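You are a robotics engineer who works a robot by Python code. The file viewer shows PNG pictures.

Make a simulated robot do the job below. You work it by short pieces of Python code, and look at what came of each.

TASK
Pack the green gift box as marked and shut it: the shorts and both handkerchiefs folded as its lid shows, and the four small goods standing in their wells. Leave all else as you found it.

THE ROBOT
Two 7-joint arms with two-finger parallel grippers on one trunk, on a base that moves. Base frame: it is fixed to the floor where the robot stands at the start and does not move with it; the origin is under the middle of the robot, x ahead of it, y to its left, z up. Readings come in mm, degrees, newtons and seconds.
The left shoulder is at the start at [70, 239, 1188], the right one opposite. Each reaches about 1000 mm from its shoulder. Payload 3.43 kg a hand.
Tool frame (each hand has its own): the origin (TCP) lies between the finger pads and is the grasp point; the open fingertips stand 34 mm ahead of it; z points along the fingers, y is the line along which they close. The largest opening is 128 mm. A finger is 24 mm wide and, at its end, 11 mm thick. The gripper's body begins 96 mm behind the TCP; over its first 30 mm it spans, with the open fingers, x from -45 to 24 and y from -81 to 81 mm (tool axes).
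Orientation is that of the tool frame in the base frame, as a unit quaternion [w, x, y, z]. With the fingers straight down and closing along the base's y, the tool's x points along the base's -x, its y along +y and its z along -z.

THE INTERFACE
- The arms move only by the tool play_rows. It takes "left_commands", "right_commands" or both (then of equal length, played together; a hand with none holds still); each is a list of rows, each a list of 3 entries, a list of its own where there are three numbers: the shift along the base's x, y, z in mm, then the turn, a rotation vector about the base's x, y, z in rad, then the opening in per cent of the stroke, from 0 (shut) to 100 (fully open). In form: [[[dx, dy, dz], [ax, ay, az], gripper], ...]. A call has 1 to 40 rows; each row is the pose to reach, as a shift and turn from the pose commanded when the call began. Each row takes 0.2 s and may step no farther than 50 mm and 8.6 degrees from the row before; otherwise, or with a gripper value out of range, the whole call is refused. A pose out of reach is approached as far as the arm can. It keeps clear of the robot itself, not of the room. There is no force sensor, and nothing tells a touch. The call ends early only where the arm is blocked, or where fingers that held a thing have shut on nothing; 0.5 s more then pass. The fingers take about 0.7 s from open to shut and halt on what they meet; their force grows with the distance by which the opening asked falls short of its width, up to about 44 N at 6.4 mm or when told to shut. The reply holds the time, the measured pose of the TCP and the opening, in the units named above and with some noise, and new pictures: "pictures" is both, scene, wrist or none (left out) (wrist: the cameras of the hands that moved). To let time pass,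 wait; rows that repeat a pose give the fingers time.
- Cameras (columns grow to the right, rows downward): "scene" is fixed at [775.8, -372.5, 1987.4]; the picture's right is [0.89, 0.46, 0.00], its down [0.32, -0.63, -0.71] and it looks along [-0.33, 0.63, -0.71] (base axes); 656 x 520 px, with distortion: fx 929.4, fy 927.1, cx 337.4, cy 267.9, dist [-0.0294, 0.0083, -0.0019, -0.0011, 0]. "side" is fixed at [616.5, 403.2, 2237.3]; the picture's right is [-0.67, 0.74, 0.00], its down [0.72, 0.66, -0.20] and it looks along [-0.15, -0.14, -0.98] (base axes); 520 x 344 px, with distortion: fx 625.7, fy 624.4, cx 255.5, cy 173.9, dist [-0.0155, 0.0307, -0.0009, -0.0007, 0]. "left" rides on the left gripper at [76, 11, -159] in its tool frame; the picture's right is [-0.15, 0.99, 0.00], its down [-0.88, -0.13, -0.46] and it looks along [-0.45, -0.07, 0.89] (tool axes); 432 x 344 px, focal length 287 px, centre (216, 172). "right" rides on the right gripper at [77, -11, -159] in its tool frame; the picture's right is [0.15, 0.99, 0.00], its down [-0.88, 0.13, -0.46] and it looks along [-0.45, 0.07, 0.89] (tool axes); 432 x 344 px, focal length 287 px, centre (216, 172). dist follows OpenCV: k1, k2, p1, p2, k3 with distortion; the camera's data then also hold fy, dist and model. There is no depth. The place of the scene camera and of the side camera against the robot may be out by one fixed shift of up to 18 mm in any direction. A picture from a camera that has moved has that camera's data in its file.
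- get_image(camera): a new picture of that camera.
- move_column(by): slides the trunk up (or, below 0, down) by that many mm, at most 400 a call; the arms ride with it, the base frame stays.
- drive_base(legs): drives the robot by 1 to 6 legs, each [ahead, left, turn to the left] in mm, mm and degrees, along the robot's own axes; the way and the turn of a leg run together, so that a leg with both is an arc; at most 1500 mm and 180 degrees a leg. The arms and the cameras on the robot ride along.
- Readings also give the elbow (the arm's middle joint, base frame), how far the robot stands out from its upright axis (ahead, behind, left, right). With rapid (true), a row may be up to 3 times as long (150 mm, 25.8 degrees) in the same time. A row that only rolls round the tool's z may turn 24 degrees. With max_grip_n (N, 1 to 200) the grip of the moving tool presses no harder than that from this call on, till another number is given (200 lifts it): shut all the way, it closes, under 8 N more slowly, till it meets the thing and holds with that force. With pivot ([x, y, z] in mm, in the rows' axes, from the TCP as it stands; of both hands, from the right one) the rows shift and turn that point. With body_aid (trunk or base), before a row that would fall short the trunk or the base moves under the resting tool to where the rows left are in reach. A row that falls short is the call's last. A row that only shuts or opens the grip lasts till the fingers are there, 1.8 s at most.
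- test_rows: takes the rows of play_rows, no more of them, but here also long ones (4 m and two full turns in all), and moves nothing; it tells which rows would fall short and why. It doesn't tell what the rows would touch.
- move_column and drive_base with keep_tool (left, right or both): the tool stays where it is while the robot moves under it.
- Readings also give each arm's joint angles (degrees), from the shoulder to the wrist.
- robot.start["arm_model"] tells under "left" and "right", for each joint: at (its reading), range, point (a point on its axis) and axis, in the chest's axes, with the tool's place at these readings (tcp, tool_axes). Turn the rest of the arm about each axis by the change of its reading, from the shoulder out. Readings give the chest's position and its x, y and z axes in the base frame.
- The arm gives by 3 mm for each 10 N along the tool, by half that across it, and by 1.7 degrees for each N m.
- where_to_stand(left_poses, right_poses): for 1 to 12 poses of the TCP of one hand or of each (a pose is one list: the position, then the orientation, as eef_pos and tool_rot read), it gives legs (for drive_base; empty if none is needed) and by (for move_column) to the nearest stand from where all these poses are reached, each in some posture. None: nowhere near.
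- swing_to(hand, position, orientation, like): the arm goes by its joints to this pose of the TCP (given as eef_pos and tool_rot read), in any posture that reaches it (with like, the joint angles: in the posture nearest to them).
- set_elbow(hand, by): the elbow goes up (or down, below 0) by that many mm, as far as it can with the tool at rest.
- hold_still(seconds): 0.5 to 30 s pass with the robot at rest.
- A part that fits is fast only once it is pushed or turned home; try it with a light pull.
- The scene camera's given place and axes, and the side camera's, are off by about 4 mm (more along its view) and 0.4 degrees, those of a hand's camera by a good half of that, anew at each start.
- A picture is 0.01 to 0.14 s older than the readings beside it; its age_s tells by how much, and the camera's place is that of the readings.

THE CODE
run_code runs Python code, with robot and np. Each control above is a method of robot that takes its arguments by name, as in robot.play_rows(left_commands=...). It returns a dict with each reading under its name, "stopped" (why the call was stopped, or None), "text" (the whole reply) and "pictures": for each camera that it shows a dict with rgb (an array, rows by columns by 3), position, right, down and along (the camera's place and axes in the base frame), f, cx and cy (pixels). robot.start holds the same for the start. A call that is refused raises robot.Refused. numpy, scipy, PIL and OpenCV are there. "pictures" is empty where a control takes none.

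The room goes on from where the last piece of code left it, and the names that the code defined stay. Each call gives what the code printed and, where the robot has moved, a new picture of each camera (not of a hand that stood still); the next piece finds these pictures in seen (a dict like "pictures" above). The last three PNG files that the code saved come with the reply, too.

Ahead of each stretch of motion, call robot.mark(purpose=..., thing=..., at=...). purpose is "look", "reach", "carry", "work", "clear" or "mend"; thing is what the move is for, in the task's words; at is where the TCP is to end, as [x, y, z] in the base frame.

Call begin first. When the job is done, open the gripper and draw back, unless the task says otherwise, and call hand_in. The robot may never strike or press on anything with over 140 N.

Request:
begin()

```text
The code runs in /workdir/runs/start0.
time_s: 0.0
left_eef_pos: [270.7, 351.1, 1323.5]
left_tool_rot: [0.0, 0.0, 1.0, 0.0]
left_finger_gap: 128.1
left_joint angles: [19.1, 133.7, 23.3, 121.9, -30.3, 98.0, -141.6]
left_elbow: [-1.0, 541.0, 1486.0]
right_eef_pos: [360.0, 37.2, 1258.7]
right_tool_rot: [-0.002, -0.001, 1.0, 0.0]
right_finger_gap: 128.1
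right_joint angles: [124.2, 11.2, -75.1, 109.0, -50.9, 96.9, -75.2]
right_elbow: [418.0, -292.0, 1435.0]
trunk travel left (down, up): [-668.0, 272.0]
robot x, y, heading: [1.3, -1.6, -0.0]
stands out: [500.0, 300.0, 630.0, 360.0]
chest position: [2.7, 1.7, 1187.4]
chest axes: [[1.0, 0.0, -0.0023], [0.0, 1.0, -0.0014], [0.0023, 0.0014, 1.0]]
at 0 s; pictures: scene, right, left, side
```

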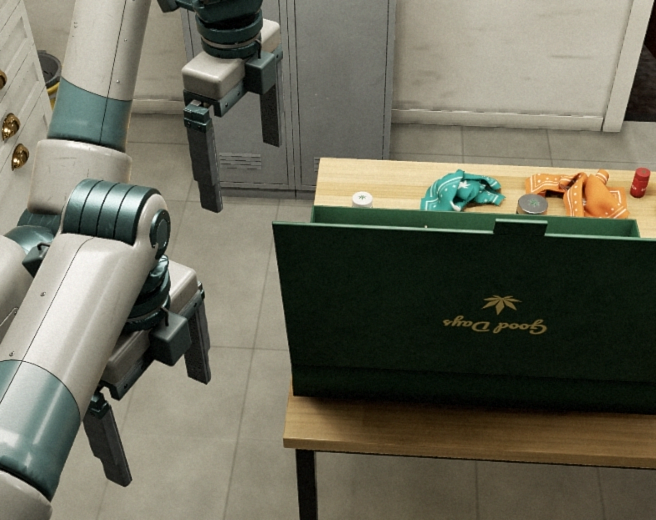

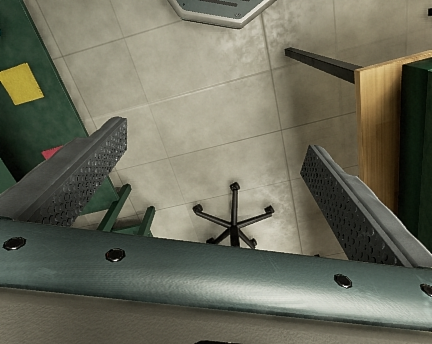

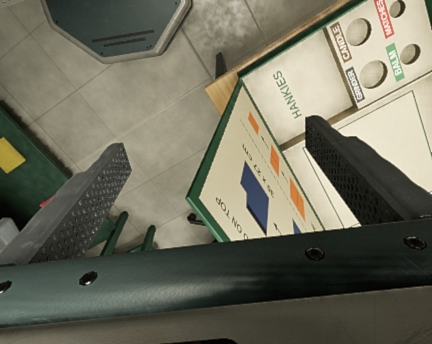

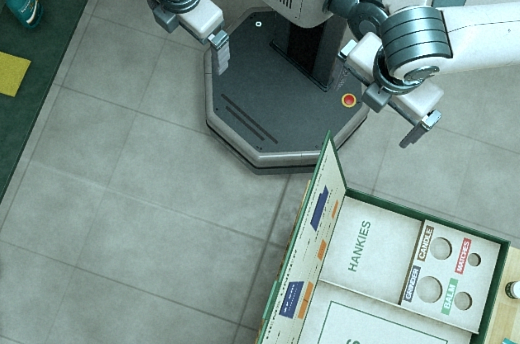

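```python
from PIL import Image
import cv2, json
S=robot.start
print(S.keys())
for k,v in S.items():
    if k not in('pictures',): print(k, v)
for k,p in S['pictures'].items():
    print(k,{a:(b if a!='rgb' else b.shape) for a,b in p.items()})
def sv(p,name,s=3,box=None):
    im=Image.fromarray(p['rgb'] if isinstance(p,dict) else p)
    if box: im=im.crop(box)
    im=im.resize((int(im.width*s),int(im.height*s)),Image.LANCZOS); im.save(name)
sv(S['pictures']['scene'],'a.png',2)
sv(S['pictures']['side'],'b.png',3)
sv(S['pictures']['left'],'c.png',3)
```

```text
dict_keys(['stopped', 'text', 'time_s', 'left_eef_pos', 'left_tool_rot', 'left_finger_gap', 'left_joint angles', 'left_elbow', 'right_eef_pos', 'right_tool_rot', 'right_finger_gap', 'right_joint angles', 'right_elbow', 'trunk travel left (down, up)', 'robot x, y, heading', 'stands out', 'chest position', 'chest axes', 'pictures', 'arm_model'])
stopped None
text time_s: 0.0
left_eef_pos: [270.7, 351.1, 1323.5]
left_tool_rot: [0.0, 0.0, 1.0, 0.0]
left_finger_gap: 128.1
left_joint angles: [19.1, 133.7, 23.3, 121.9, -30.3, 98.0, -141.6]
left_elbow: [-1.0, 541.0, 1486.0]
right_eef_pos: [360.0, 37.2, 1258.7]
right_tool_rot: [-0.002, -0.001, 1.0, 0.0]
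right_finger_gap: 128.1
right_joint angles: [124.2, 11.2, -75.1, 109.0, -50.9, 96.9, -75.2]
right_elbow: [418.0, -292.0, 1435.0]
trunk travel left (down, up): [-668.0, 272.0]
robot x, y, heading: [1.3, -1.6, -0.0]
stands out: [500.0, 300.0, 630.0, 360.0]
chest position: [2.7, 1.7, 1187.4]
chest axes: [[1.0, 0.0, -0.0023], [0.0, 1.0, -0.0014], [0.0023, 0.0014, 1.0]]
time_s 0.0
left_eef_pos [270.7, 351.1, 1323.5]
left_tool_rot [0.0, 0.0, 1.0, 0.0]
left_finger_gap 128.1
left_joint angles [19.1, 133.7, 23.3, 121.9, -30.3, 98.0, -141.6]
left_elbow [-1.0, 541.0, 1486.0]
right_eef_pos [360.0, 37.2, 1258.7]
right_tool_rot [-0.002, -0.001, 1.0, 0.0]
right_finger_gap 128.1
right_joint angles [124.2, 11.2, -75.1, 109.0, -50.9, 96.9, -75.2]
right_elbow [418.0, -292.0, 1435.0]
trunk travel left (down, up) [-668.0, 272.0]
robot x, y, heading [1.3, -1.6, -0.0]
stands out [500.0, 300.0, 630.0, 360.0]
chest position [2.7, 1.7, 1187.4]
chest axes [[1.0, 0.0, -0.0023], [0.0, 1.0, -0.0014], [0.0023, 0.0014, 1.0]]
arm_model {'left': {'at': [19.05, 133.65, 23.34, 121.88, -30.34, 97.99, -141.62], 'range': [[-66.0, 170.0], [-23.0, 147.0], [-147.0, 147.0], [2.0, 144.0], [-164.0, 164.0], [-115.0, 115.0], [-172.0, 172.0]], 'point': [[67.3, 161.6, 0.7], [67.3, 237.7, 0.8], [38.2, 330.6, 84.8], [-4.6, 538.4, 299.3], [86.0, 487.5, 342.4], [263.7, 346.8, 374.6], [263.9, 346.9, 319.7]], 'axis': [[0.0, -1.0, -0.0014], [0.9445, -0.0005, 0.3286], [0.2268, -0.7226, -0.653], [0.5925, 0.6345, -0.4963], [-0.7762, 0.6146, -0.1409], [0.6203, 0.7844, 0.0043], [-0.0043, -0.0021, 1.0]], 'slides': [False, False, False, False, False, False, False], 'tcp': [264.7, 347.3, 138.7], 'tool_axes': [[-1.0, -0.0008, -0.0043], [-0.0008, 1.0, 0.0021], [0.0043, 0.0021, -1.0]]}, 'right': {'at': [124.24, 11.22, -75.07, 109.02, -50.91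, 96.92, -75.2], 'range': [[-66.0, 170.0], [-23.0, 147.0], [-147.0, 147.0], [2.0, 144.0], [-164.0, 164.0], [-115.0, 115.0], [-172.0, 172.0]], 'point': [[67.3, -165.0, 0.3], [67.3, -241.1, 0.2], [171.4, -266.2, 71.3], [414.5, -293.9, 247.7], [412.1, -186.5, 281.4], [353.9, 33.0, 309.3], [354.0, 33.2, 254.3]], 'axis': [[0.0, -1.0, -0.0014], [0.5645, 0.0012, -0.8254], [0.8096, -0.1954, 0.5535], [-0.5868, -0.2538, 0.7689], [-0.2547, 0.9593, 0.1222], [-0.9666, -0.2563, -0.0023], [0.0018, 0.0022, -1.0]], 'slides': [False, False, False, False, False, False, False], 'tcp': [354.3, 33.6, 73.3], 'tool_axes': [[-1.0, -0.0009, -0.0018], [-0.0009, 1.0, 0.0022], [0.0018, 0.0022, -1.0]]}}
scene {'position': array([ 775.8, -372.5, 1987.4]), 'right': array([0.8881, 0.4596, 0.    ]), 'down': array([ 0.3248, -0.6276, -0.7076]), 'along': array([-0.3252,  0.6284, -0.7066]), 'f': 929.4, 'cx': 337.4, 'cy': 267.9, 'fy': 927.1, 'dist': array([-0.0294,  0.0083, -0.0019, -0.0011,  0.    ]), 'model': 'radial', 'age_s': 0.034, 'rgb': (520, 656, 3)}
right {'position': array([ 283.3,   26.2, 1418.3]), 'right': array([-1.463e-01,  9.892e-01, -6.000e-04]), 'down': array([0.8811, 0.1306, 0.4543]), 'along': array([ 0.4495,  0.066 , -0.8908]), 'f': 286.8, 'cx': 216.0, 'cy': 172.0, 'age_s': 0.019, 'rgb': (344, 432, 3)}
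left {'position': array([ 194.6,  361.4, 1483.1]), 'right': array([ 1.467e-01,  9.891e-01, -6.000e-04]), 'down': array([ 0.88  , -0.1302,  0.4567]), 'along': array([ 0.4517, -0.0676, -0.8896]), 'f': 286.8, 'cx': 216.0, 'cy': 172.0, 'age_s': 0.03, 'rgb': (344, 432, 3)}
side {'position': array([ 616.5,  403.2, 2237.3]), 'right': array([-0.6727,  0.7399,  0.    ]), 'down': array([ 0.7248,  0.659 , -0.2007]), 'along': array([-0.1485, -0.135 , -0.9797]), 'f': 625.7, 'cx': 255.5, 'cy': 173.9, 'fy': 624.4, 'dist': array([-0.0155,  0.0307, -0.0009, -0.0007,  0.    ]), 'model': 'radial', 'age_s': 0.026, 'rgb': (344, 520, 3)}
at 0 s; pictures: a.png, b.png, c.png
```

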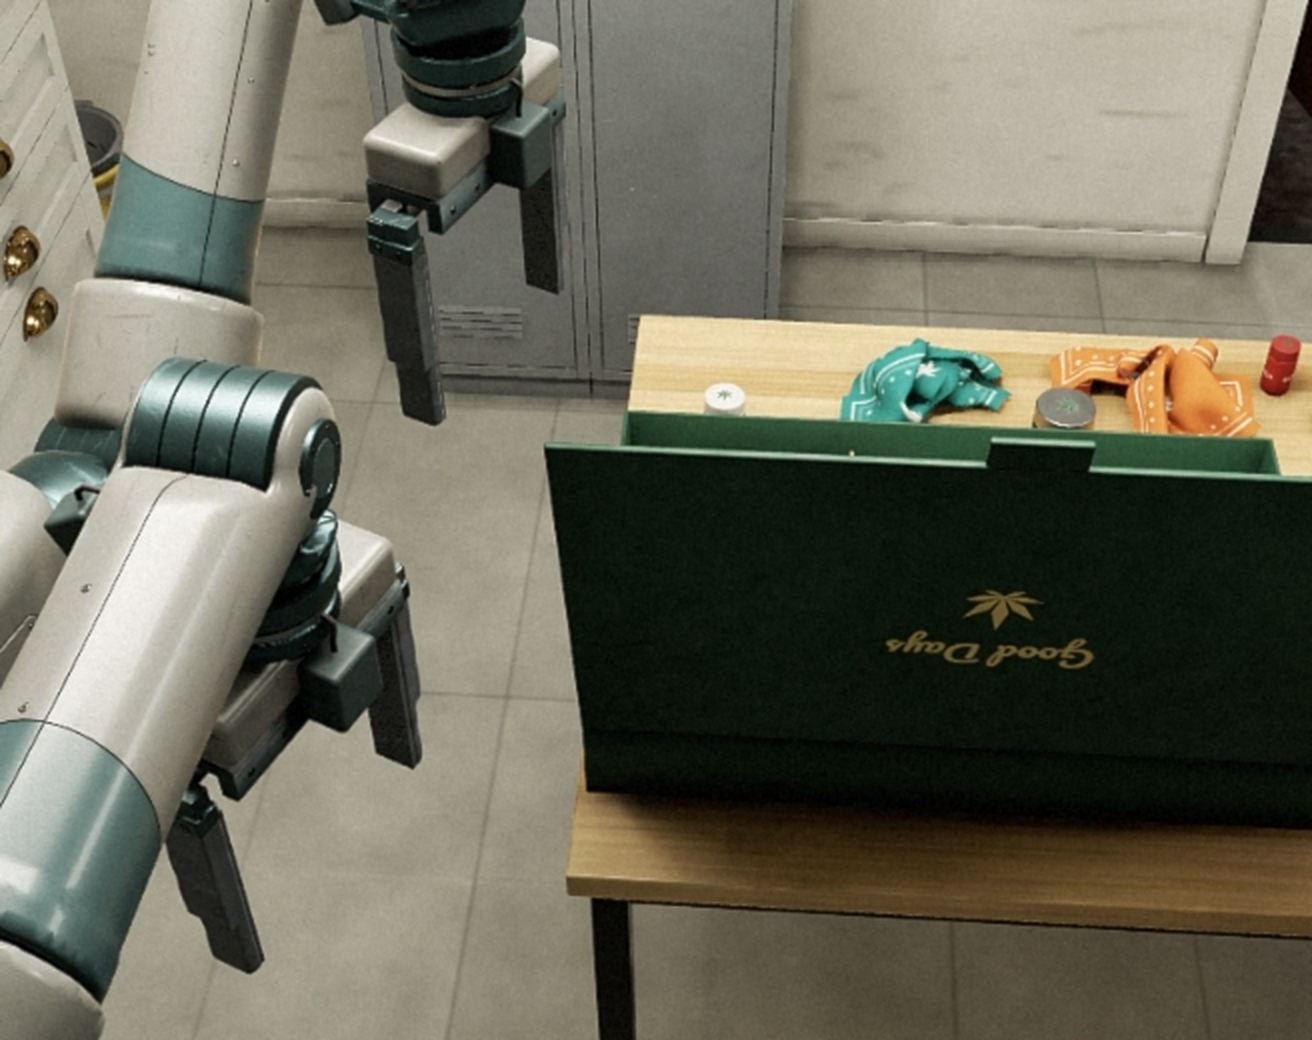

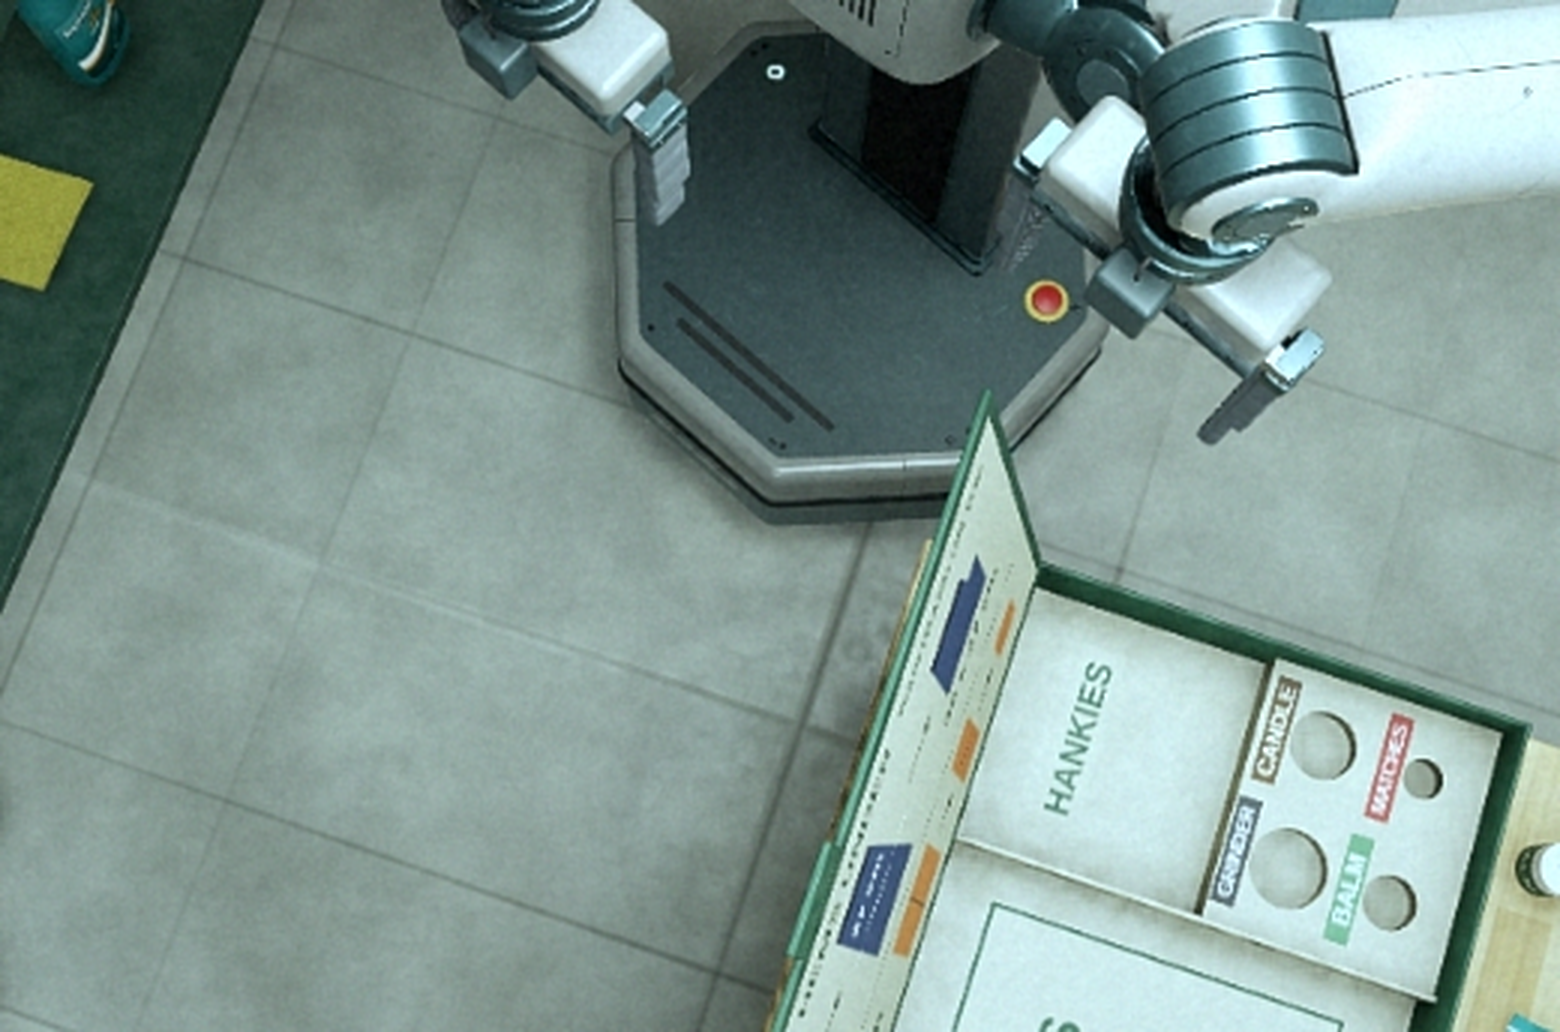

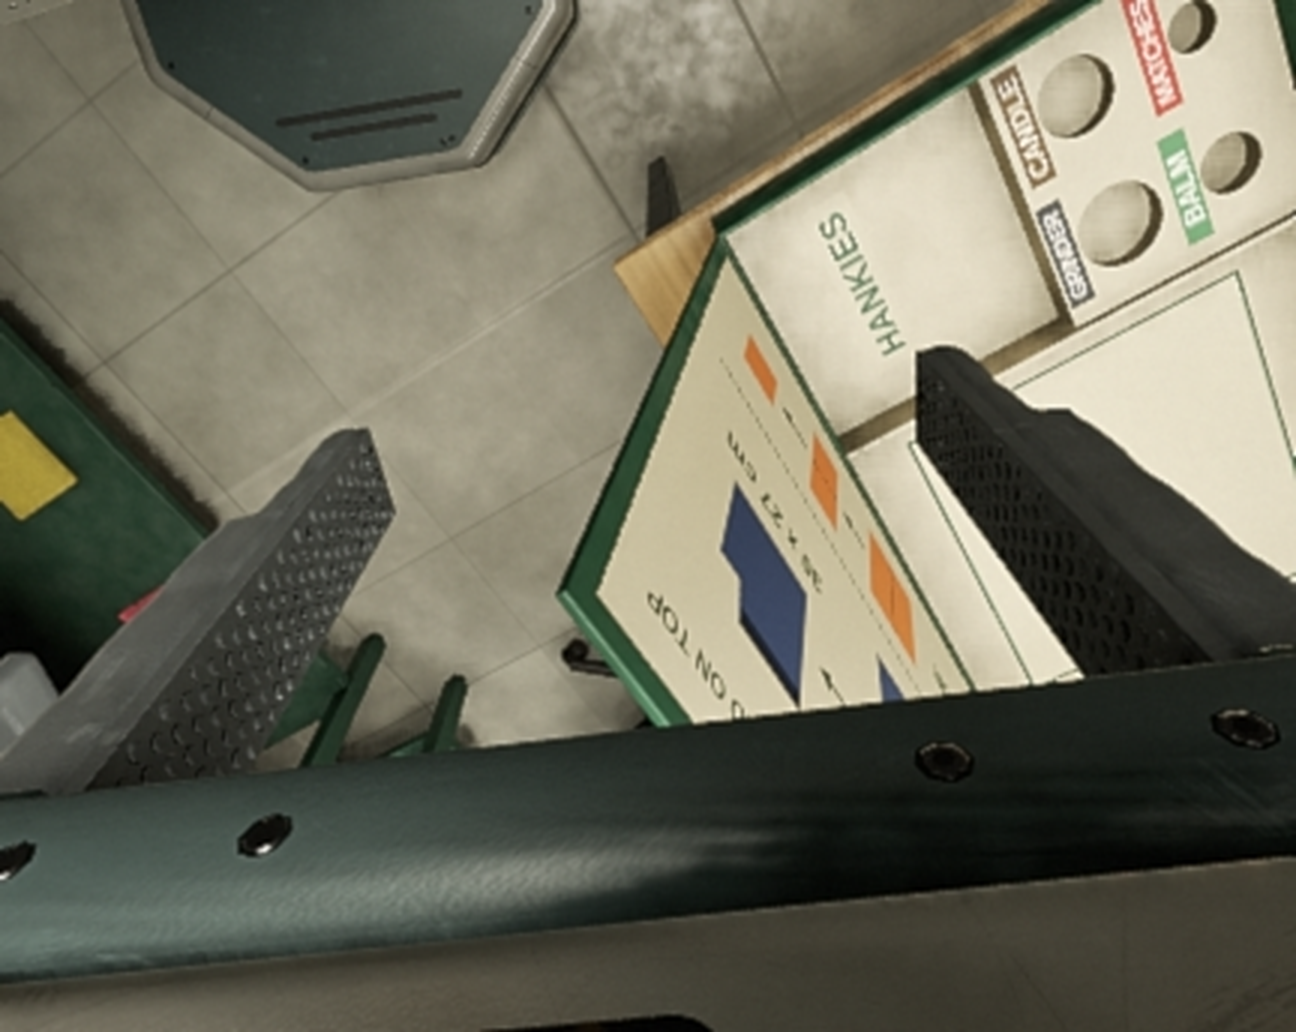

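```python
def Kd(p):
    K=np.array([[p['f'],0,p['cx']],[0,p.get('fy',p['f']),p['cy']],[0,0,1.]])
    return K,np.array(p.get('dist',np.zeros(5)),float)
def Rm(p):
    R=np.array([p['right'],p['down'],p['along']],float)
    u,s,vt=np.linalg.svd(R); return u@vt
def ray(p,u,v):
    K,d=Kd(p); x=cv2.undistortPoints(np.array([[[u,v]]],float),K,d)[0,0]
    r=Rm(p).T@np.array([x[0],x[1],1]); return np.array(p['position'],float),r/np.linalg.norm(r)
def onz(p,u,v,z):
    o,r=ray(p,u,v); return o+r*(z-o[2])/r[2]
def proj(p,P):
    P=np.atleast_2d(np.array(P,float)); K,d=Kd(p)
    c=(P-p['position'])@Rm(p).T
    x=c[:,0]/c[:,2];y=c[:,1]/c[:,2];r2=x*x+y*y
    k=1+d[0]*r2+d[1]*r2**2+d[4]*r2**3
    xd=x*k+2*d[2]*x*y+d[3]*(r2+2*x*x); yd=y*k+d[2]*(r2+2*y*y)+2*d[3]*x*y
    o=np.c_[K[0,0]*xd+K[0,2],K[1,1]*yd+K[1,2]]
    o[c[:,2]<=0]=-1e4
    return o
def tri(*obs):
    A=np.zeros((3,3));b=np.zeros(3);rs=[]
    for p,u,v in obs:
        o,r=ray(p,u,v);M=np.eye(3)-np.outer(r,r);A+=M;b+=M@o;rs.append((o,M))
    X=np.linalg.solve(A,b); return X.round(1),[round(float(np.linalg.norm(M@(X-o))),1) for o,M in rs]
P0=S['pictures'];sc,sd,lf,rt=P0['scene'],P0['side'],P0['left'],P0['right']
print('lid corner',tri((sc,547/2,445/2),(sd,988/3,392/3),(lf,560/3,595/3)))
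print('hinge corner',tri((sd,1040/3,567/3),(lf,718/3,228/3)))
print('box front corner',tri((sc,628/2,412/2),(sd,1530/3,726/3)))
print('table corner',tri((sc,568/2,878/2),(lf,615/3,265/3),(rt,355,69)))
print('grinder well',tri((sd,1288/3,868/3),(lf,1120/3,222/3)))
print('matches well',tri((sd,1423/3,778/3),(lf,1191/3,27/3)))
print('balm top',tri((sd,1555/3,870/3),(sc,725/2,395/2)))
```

```text
lid corner (array([ 335.1,  311. , 1254.3]), [2.3, 3.1, 1.7])
hinge corner (array([295.9, 391.3, 862. ]), [3.8, 3.8])
box front corner (array([156.9, 725.8, 888. ]), [3.1, 3.1])
table corner (array([322.5, 318.5, 795.7]), [3.3, 2.6, 3.1])
grinder well (array([337.9, 671.6, 848.4]), [5.5, 5.5])
matches well (array([221.9, 701.5, 855.8]), [4.9, 4.9])
balm top (array([217.6, 806.4, 869.3]), [0.1, 0.1])
at 0 s; pictures: none, as the robot has not moved
```

```python
def rect(p,O,ex,ey,w,h,s=1.0):
    # image: columns along ex, rows along ey from origin O, s px per mm
    O,ex,ey=map(lambda a:np.array(a,float),(O,ex,ey))
    U,V=np.meshgrid(np.arange(int(w*s))/s,np.arange(int(h*s))/s)
    P=O+U.reshape(-1,1)*ex+V.reshape(-1,1)*ey
    uv=proj(p,P).astype(np.float32)
    return cv2.remap(p['rgb'],uv[:,0].reshape(U.shape),uv[:,1].reshape(U.shape),cv2.INTER_CUBIC)
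def topmap(p,z,x0,x1,y0,y1,s=0.6,g=100):
    im=rect(p,[x0,y1,z],[1,0,0],[0,-1,0],x1-x0,y1-y0,s).copy()
    for x in range(int(np.ceil(x0/g))*g,x1,g):
        c=int((x-x0)*s); im[:,c]=(im[:,c]*0.6+np.array([255,0,255])*0.4); cv2.putText(im,str(x),(c+2,12),0,0.35,(255,255,0))
    for y in range(int(np.ceil(y0/g))*g+g*(y0%g==0),y1,g):
        r=int((y1-y)*s); im[r,:]=(im[r,:]*0.6+np.array([255,0,255])*0.4); cv2.putText(im,str(y),(2,r-2),0,0.35,(255,255,0))
    return im
sv(topmap(sc,797,-400,1400,-200,1400),'a.png',1)
sv(topmap(sd,797,-400,1400,-600,1400),'b.png',1)
sv(rt,'c.png',3)
print(onz(sc,641/2,316/2,797),onz(sc,568/2,878/2,797),onz(sc,1311/2,338/2,797),onz(sc,1311/2,914/2,797))
```

```text
[ 49.7767393  954.86946274 797.        ] [326.32142732 318.19001671 797.        ] [ 672.81601513 1237.58354857  797.        ] [842.1896195  546.49238727 797.        ]
at 0 s; pictures: a.png, b.png, c.png
```

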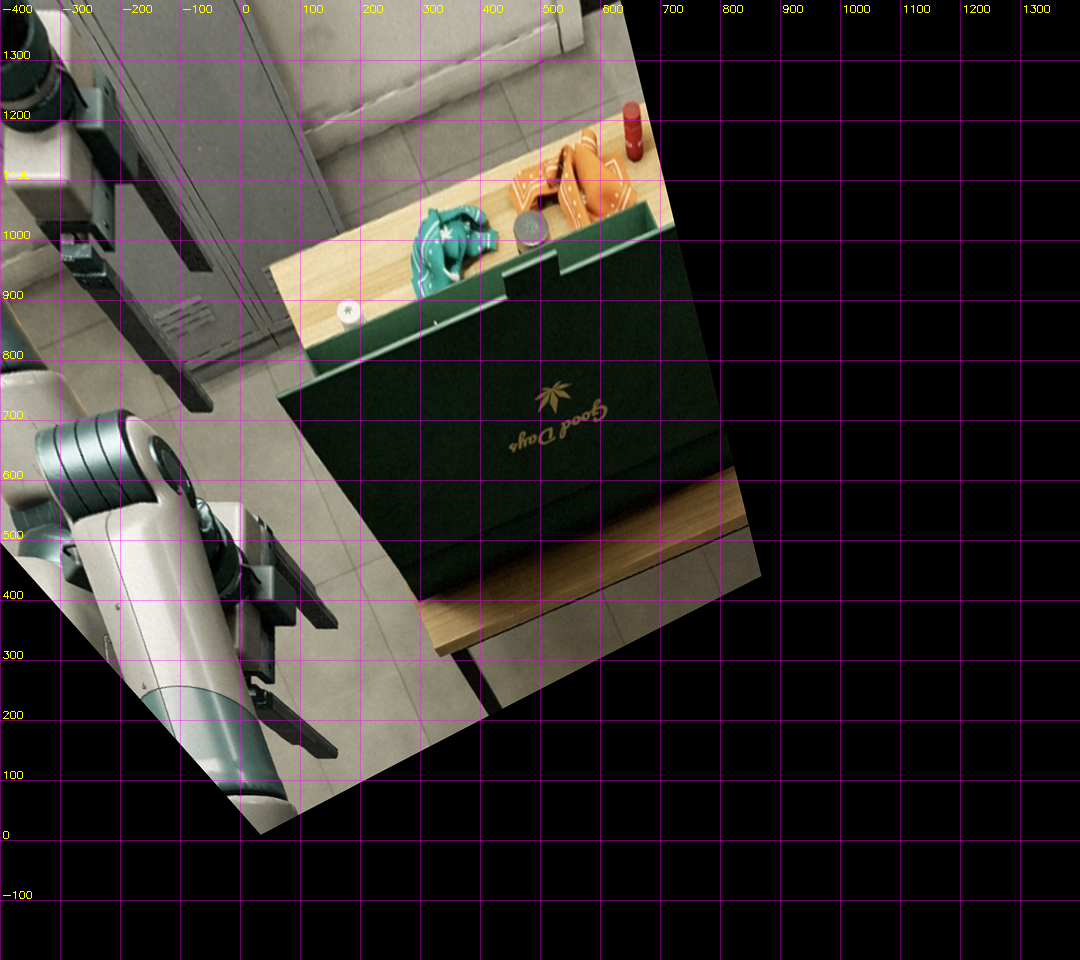

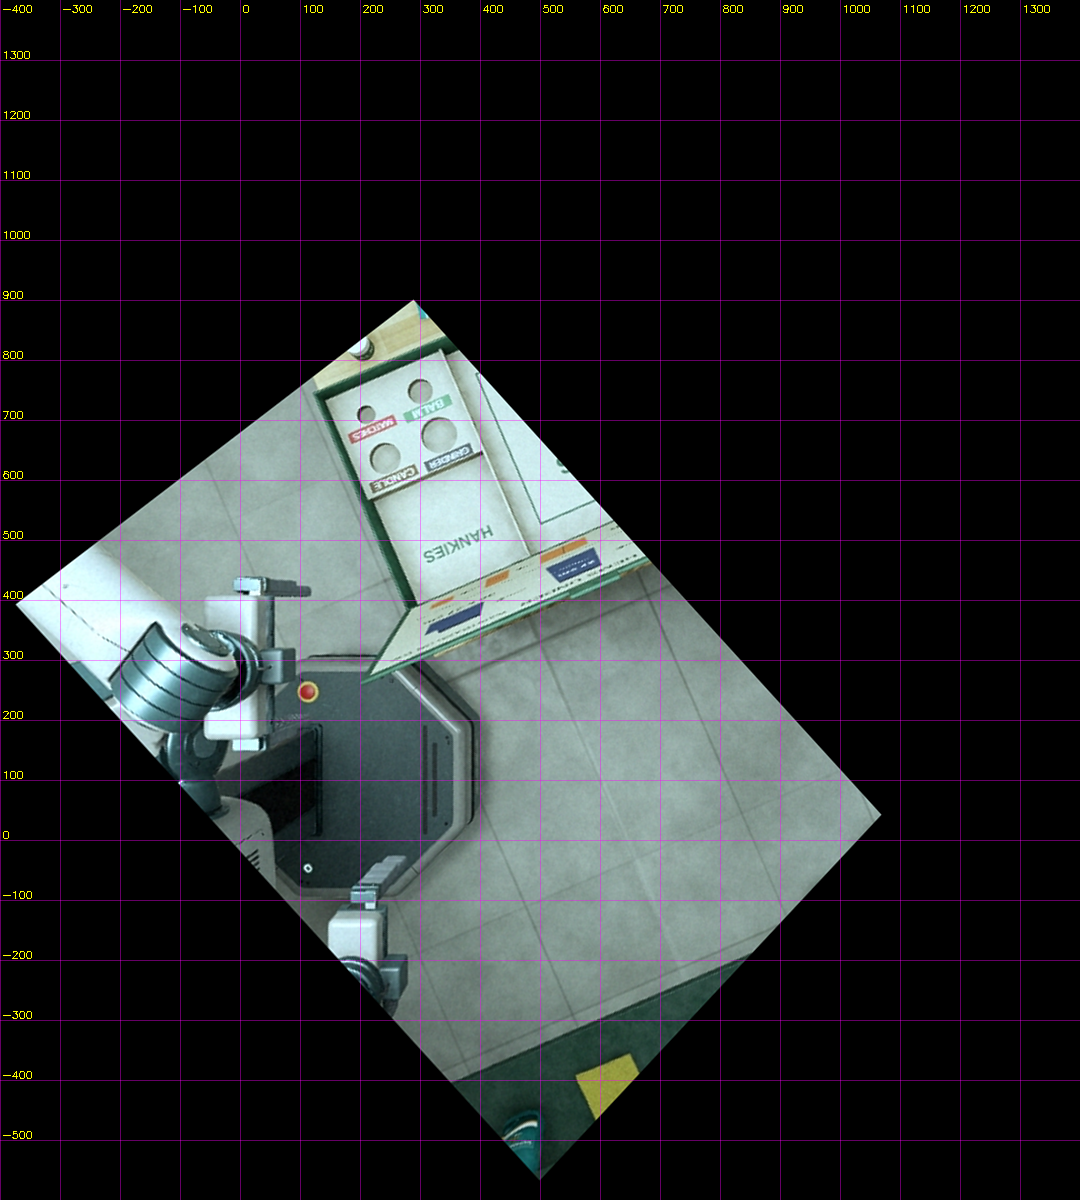

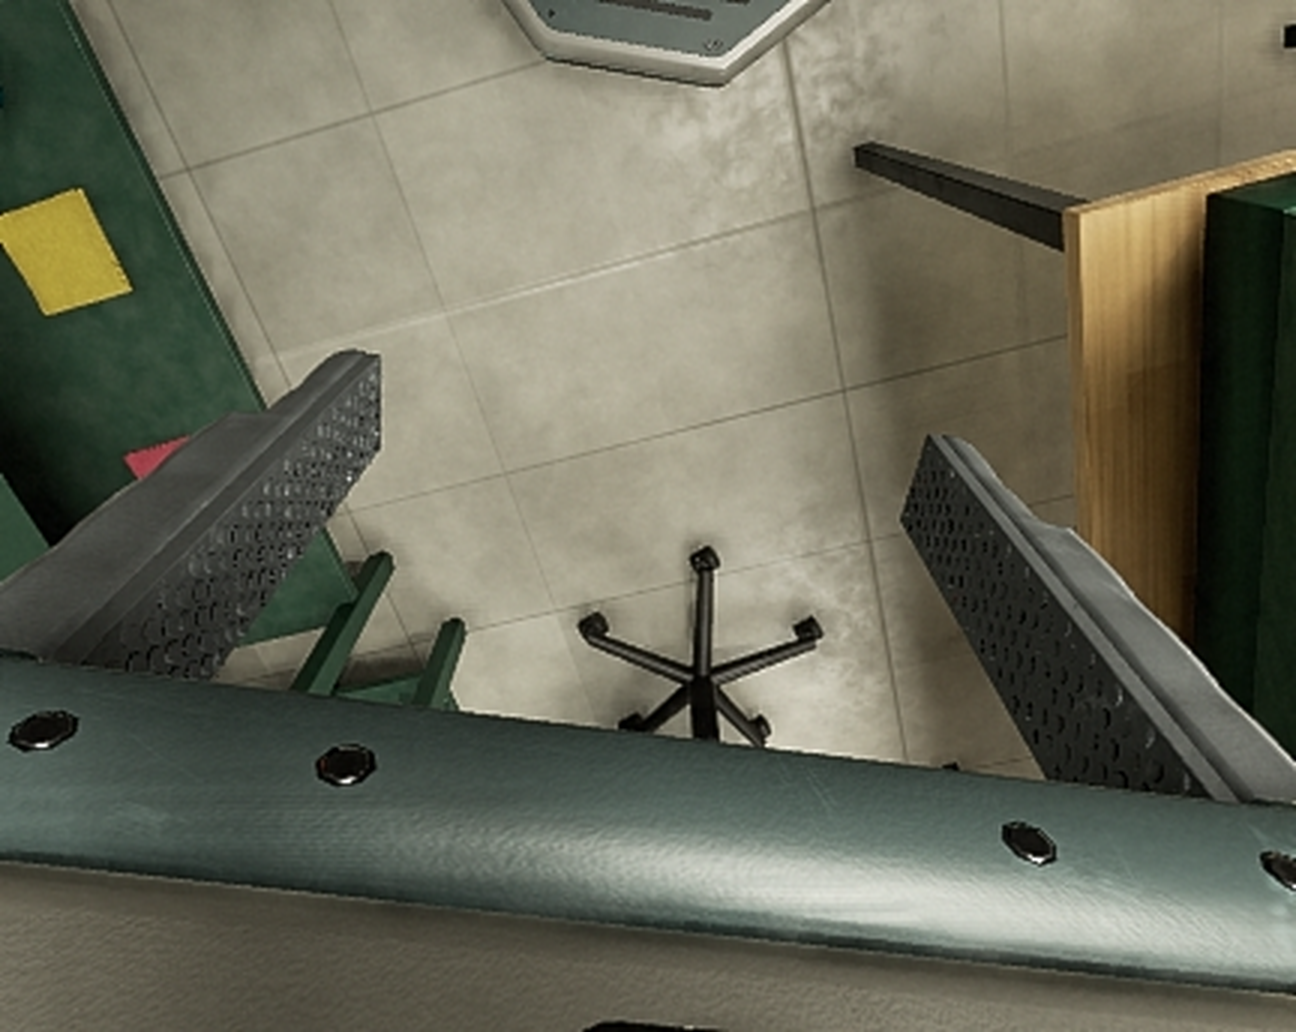

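```python
sv(topmap(sc,0,-1600,1800,-400,2800,s=0.35,g=200),'a.png',1)
sv(topmap(sd,0,-1000,1800,-1400,1400,s=0.35,g=200),'b.png',1)
for n,(u,v) in dict(wall1=(800,245),wall2=(1240,263),locker_l=(440,392),locker_r=(778,398),wall0=(270,228),bucket=(100,215)).items():
    print(n,onz(sc,u/2,v/2,0).round())
th=np.radians(23.7);A=np.array([np.cos(th),np.sin(th),0]);B=np.array([-np.sin(th),np.cos(th),0]);C0=np.array([324,318,0.])
def T(P): P=np.array(P,float); return np.array([(P-C0)@A,(P-C0)@B,P[2]]).round(1)
for n,(u,v) in dict(wall1=(800,245),wall2=(1240,263),locker_l=(440,392),locker_r=(778,398),wall0=(270,228),bucket=(100,215)).items():
    print(n,T(onz(sc,u/2,v/2,0)))
print(T([0,0,0]))
for z in (0,300,600,900):
  print(z,[T(onz(sc,u/2,v/2,z)) for u,v in [(45,0),(105,225),(40,315),(20,250),(0,430)]])
```

```text
wall1 [-279. 2156.    0.]
wall2 [ 439. 2469.    0.]
locker_l [-635. 1515.    0.]
locker_r [-136. 1756.    0.]
wall0 [-1156.  1761.     0.]
bucket [-1458.  1651.     0.]
wall1 [ 186.2 1925.5    0. ]
wall2 [ 970.1 1923.3    0. ]
locker_l [-396.6 1481.3    0. ]
locker_r [ 157.  1501.8    0. ]
wall0 [-775.2 1916.2    0. ]
bucket [-1096.1  1936.9     0. ]
[-424.5 -160.9    0. ]
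0 [array([-1438.2,  2706.7,     0. ]), array([-1078.1,  1906.6,     0. ]), array([-1116. ,  1639.6,     0. ]), array([-1209.5,  1821.9,     0. ]), array([-1089.5,  1342.7,     0. ])]
300 [array([-1200.6,  2175.2,   300. ]), array([-894.8, 1496. ,  300. ]), array([-927. , 1269.3,  300. ]), array([-1006.4,  1424.1,   300. ]), array([-904.5, 1017.2,  300. ])]
600 [array([-962.9, 1643.8,  600. ]), array([-711.5, 1085.3,  600. ]), array([-738. ,  898.9,  600. ]), array([-803.2, 1026.2,  600. ]), array([-719.5,  691.7,  600. ])]
900 [array([-725.3, 1112.4,  900. ]), array([-528.2,  674.7,  900. ]), array([-548.9,  528.5,  900. ]), array([-600.1,  628.3,  900. ]), array([-534.5,  366.1,  900. ])]
at 0 s; pictures: a.png, b.png
```

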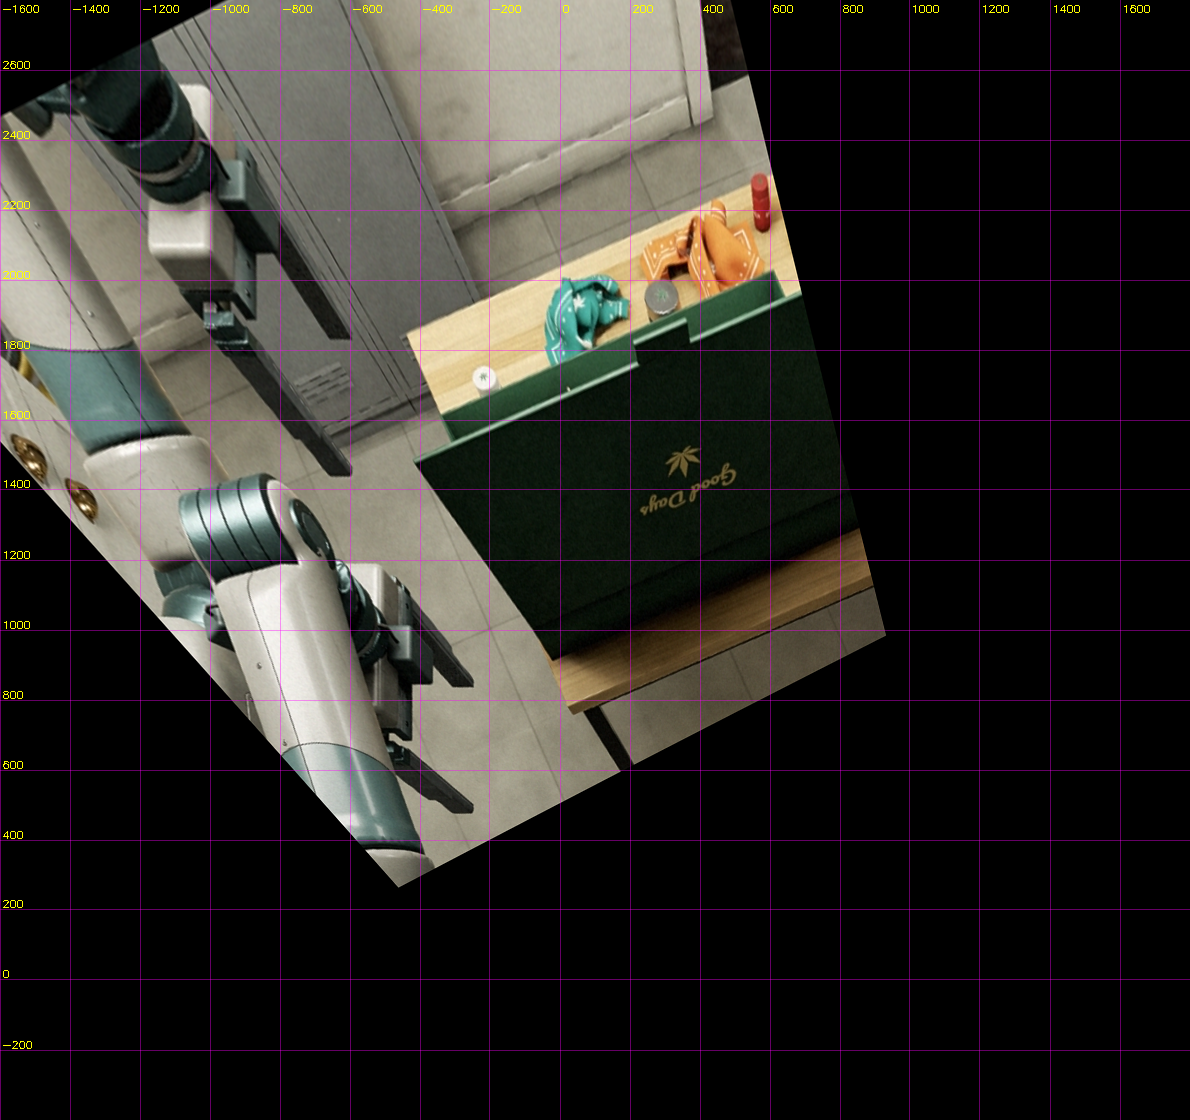

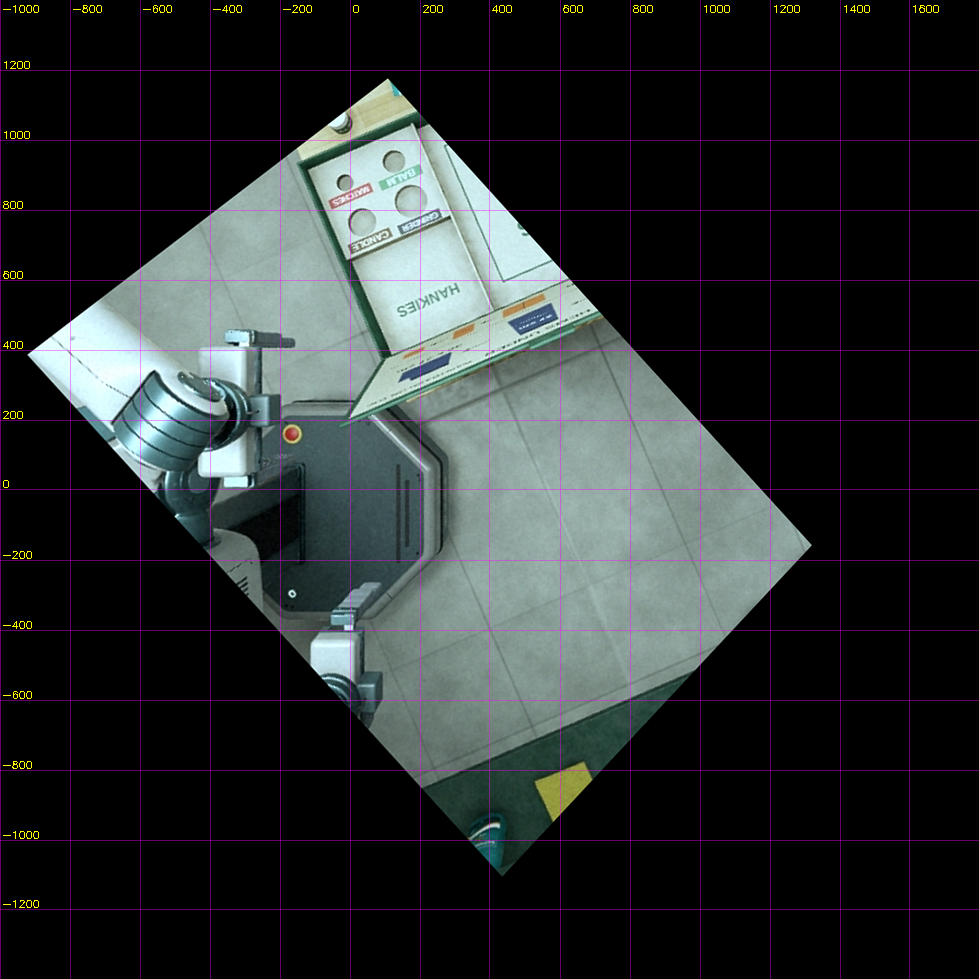

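```python
def avg(cam,n=6):
    ps=[robot.get_image(camera=cam)['pictures'][cam] for i in range(n)]
    p=dict(ps[-1]); p['rgb']=np.mean([q['rgb'] for q in ps],0).round().astype(np.uint8); return p
sc=avg('scene');sd=avg('side');lf=avg('left')
sv(sc,'a.png',5,(0,0,220,260))
H0=np.array([295.9,391.3,862.]);L0=np.array([335.1,311,1254.3]);up=(L0-H0)/np.linalg.norm(L0-H0)
print(T(H0),T(L0),up,np.linalg.norm(L0-H0))
sv(rect(sd,L0+A*620+up*20,-A,-up,640,440,1.8),'b.png',1)
sv(rect(lf,L0+A*620+up*20,-A,-up,640,440,1.8),'c.png',1)
```

```text
[  3.7  78.4 862. ] [   7.4  -10.9 1254.3] [ 0.09742806 -0.19957841  0.97502627] 402.3481328402059
at 0 s; pictures: a.png, b.png, c.png
```

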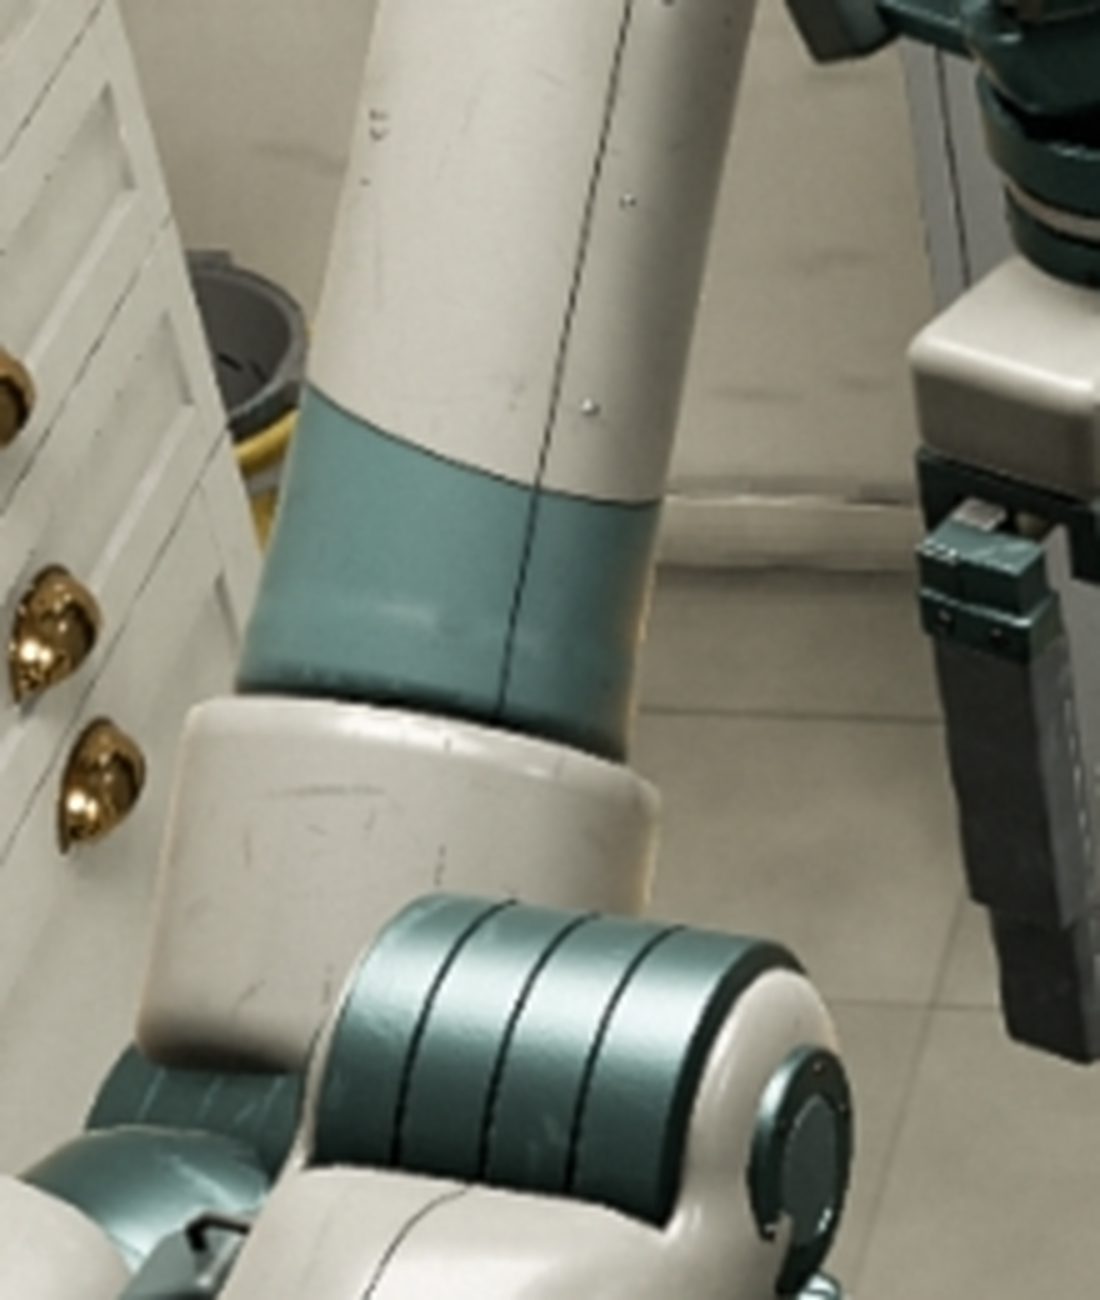

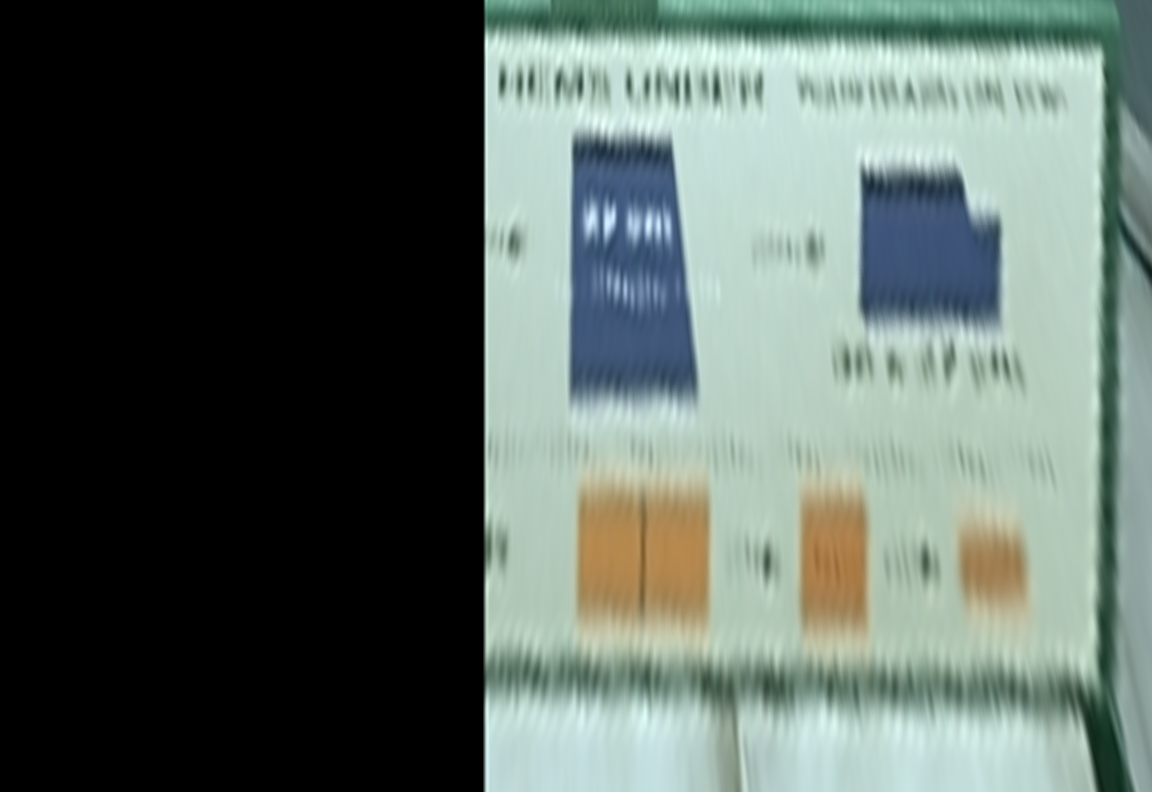

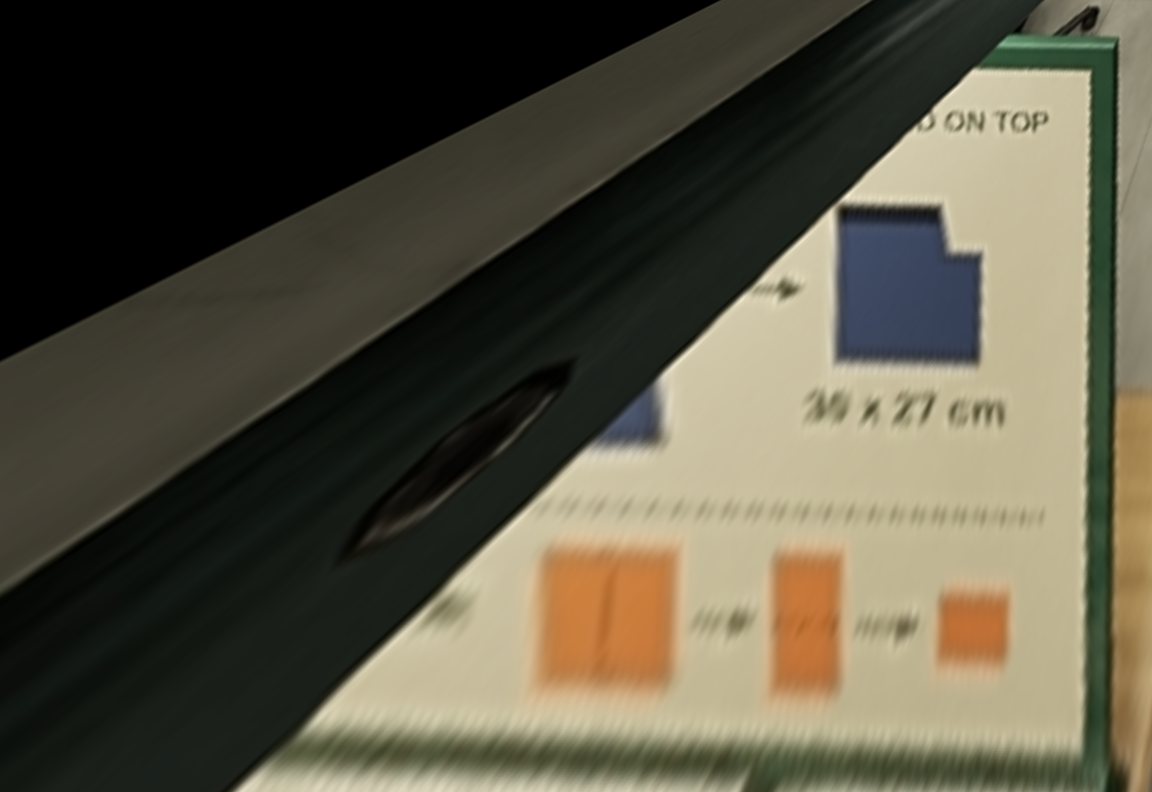

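```python
def onplane(p,u,v,P,n):
    o,r=ray(p,u,v); return o+r*((np.array(P)-o)@n)/(r@n)
for a in (-1050,-900,-750):
    print(a,[T(onplane(sc,u/5,v/5,C0+A*a,A)).round().tolist() for u,v in [(52,570),(18,700),(105,722),(63,852),(125,20),(170,220),(228,432),(0,1080),(130,1050)]])
```

```text
-1050 [[-1050.0, 1534.0, 261.0], [-1050.0, 1440.0, 229.0], [-1050.0, 1543.0, 133.0], [-1050.0, 1437.0, 110.0], [-1050.0, 1849.0, 470.0], [-1050.0, 1839.0, 328.0], [-1050.0, 1843.0, 157.0], [-1050.0, 1271.0, 62.0], [-1050.0, 1443.0, -64.0]]
-900 [[-900.0, 1237.0, 479.0], [-900.0, 1155.0, 451.0], [-900.0, 1245.0, 368.0], [-900.0, 1152.0, 348.0], [-900.0, 1513.0, 662.0], [-900.0, 1503.0, 538.0], [-900.0, 1507.0, 388.0], [-900.0, 1008.0, 305.0], [-900.0, 1157.0, 195.0]]
-750 [[-750.0, 940.0, 698.0], [-750.0, 870.0, 674.0], [-750.0, 947.0, 602.0], [-750.0, 868.0, 585.0], [-750.0, 1176.0, 854.0], [-750.0, 1168.0, 748.0], [-750.0, 1171.0, 620.0], [-750.0, 744.0, 549.0], [-750.0, 872.0, 455.0]]
at 0 s; pictures: none, as the robot has not moved
```

```python
from scipy.spatial.transform import Rotation as Ro, Slerp
def W(a,b,z=0.): return C0+A*a+B*b+np.array([0,0,z])
last=S
def base(): 
    x,y,h=last['robot x, y, heading']; t=T([x,y,0]); return t[0],t[1],h-np.degrees(th)
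def legs_to(pts):
    a,b,h=base(); L=[]
    for (a2,b2,h2) in pts:
        d=np.array([a2-a,b2-b]); t=np.radians(h2-h); m=np.radians(h)+t/2
        v=np.array([[np.cos(m),np.sin(m)],[-np.sin(m),np.cos(m)]])@d/np.sinc(t/2/np.pi)
        L.append([float(round(v[0],1)),float(round(v[1],1)),float(round(h2-h,2))]); a,b,h=a2,b2,h2
    return L
L=legs_to([(-440,400,-55)]);print(L)
robot.mark(purpose='reach',thing='the front of the table with the shorts and the gift box',at=W(-200,120,1259).tolist())
last=robot.drive_base(legs=L);print(last['text']);print(base())
print({k:v for k,v in last['pictures']['scene'].items() if k!='rgb'})
```

```text
[[-374.0, 430.4, -31.3]]
time_s: 3.4
left_eef_pos: [170.1, 663.5, 1323.8]
left_tool_rot: [-0.001, 0.27, 0.963, 0.0]
left_finger_gap: 128.1
left_joint angles: [18.9, 133.7, 23.4, 121.8, -30.3, 98.0, -141.6]
left_elbow: [37.0, 968.0, 1486.0]
right_eef_pos: [83.0, 348.7, 1258.0]
right_tool_rot: [-0.002, 0.27, 0.963, 0.001]
right_finger_gap: 128.1
right_joint angles: [124.2, 11.3, -75.1, 109.0, -50.9, 97.0, -75.2]
right_elbow: [-39.0, 39.0, 1434.0]
trunk travel left (down, up): [-668.0, 272.0]
robot x, y, heading: [-245.8, 507.8, -31.6]
stands out: [500.0, 300.0, 630.0, 360.0]
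chest position: [-240.6, 505.4, 1187.4]
chest axes: [[0.8537, -0.5207, -0.0029], [0.5207, 0.8537, -0.0003], [0.0027, -0.0013, 1.0]]
(np.float64(-445.5), np.float64(402.8), np.float64(-55.3))
{'position': array([ 775.8, -372.5, 1987.4]), 'right': array([0.8881, 0.4596, 0.    ]), 'down': array([ 0.3248, -0.6276, -0.7076]), 'along': array([-0.3252,  0.6284, -0.7066]), 'f': 929.4, 'cx': 337.4, 'cy': 267.9, 'fy': 927.1, 'dist': array([-0.0294,  0.0083, -0.0019, -0.0011,  0.    ]), 'model': 'radial', 'age_s': 0.029}
at 3 s; pictures: scene, right, left, side
```

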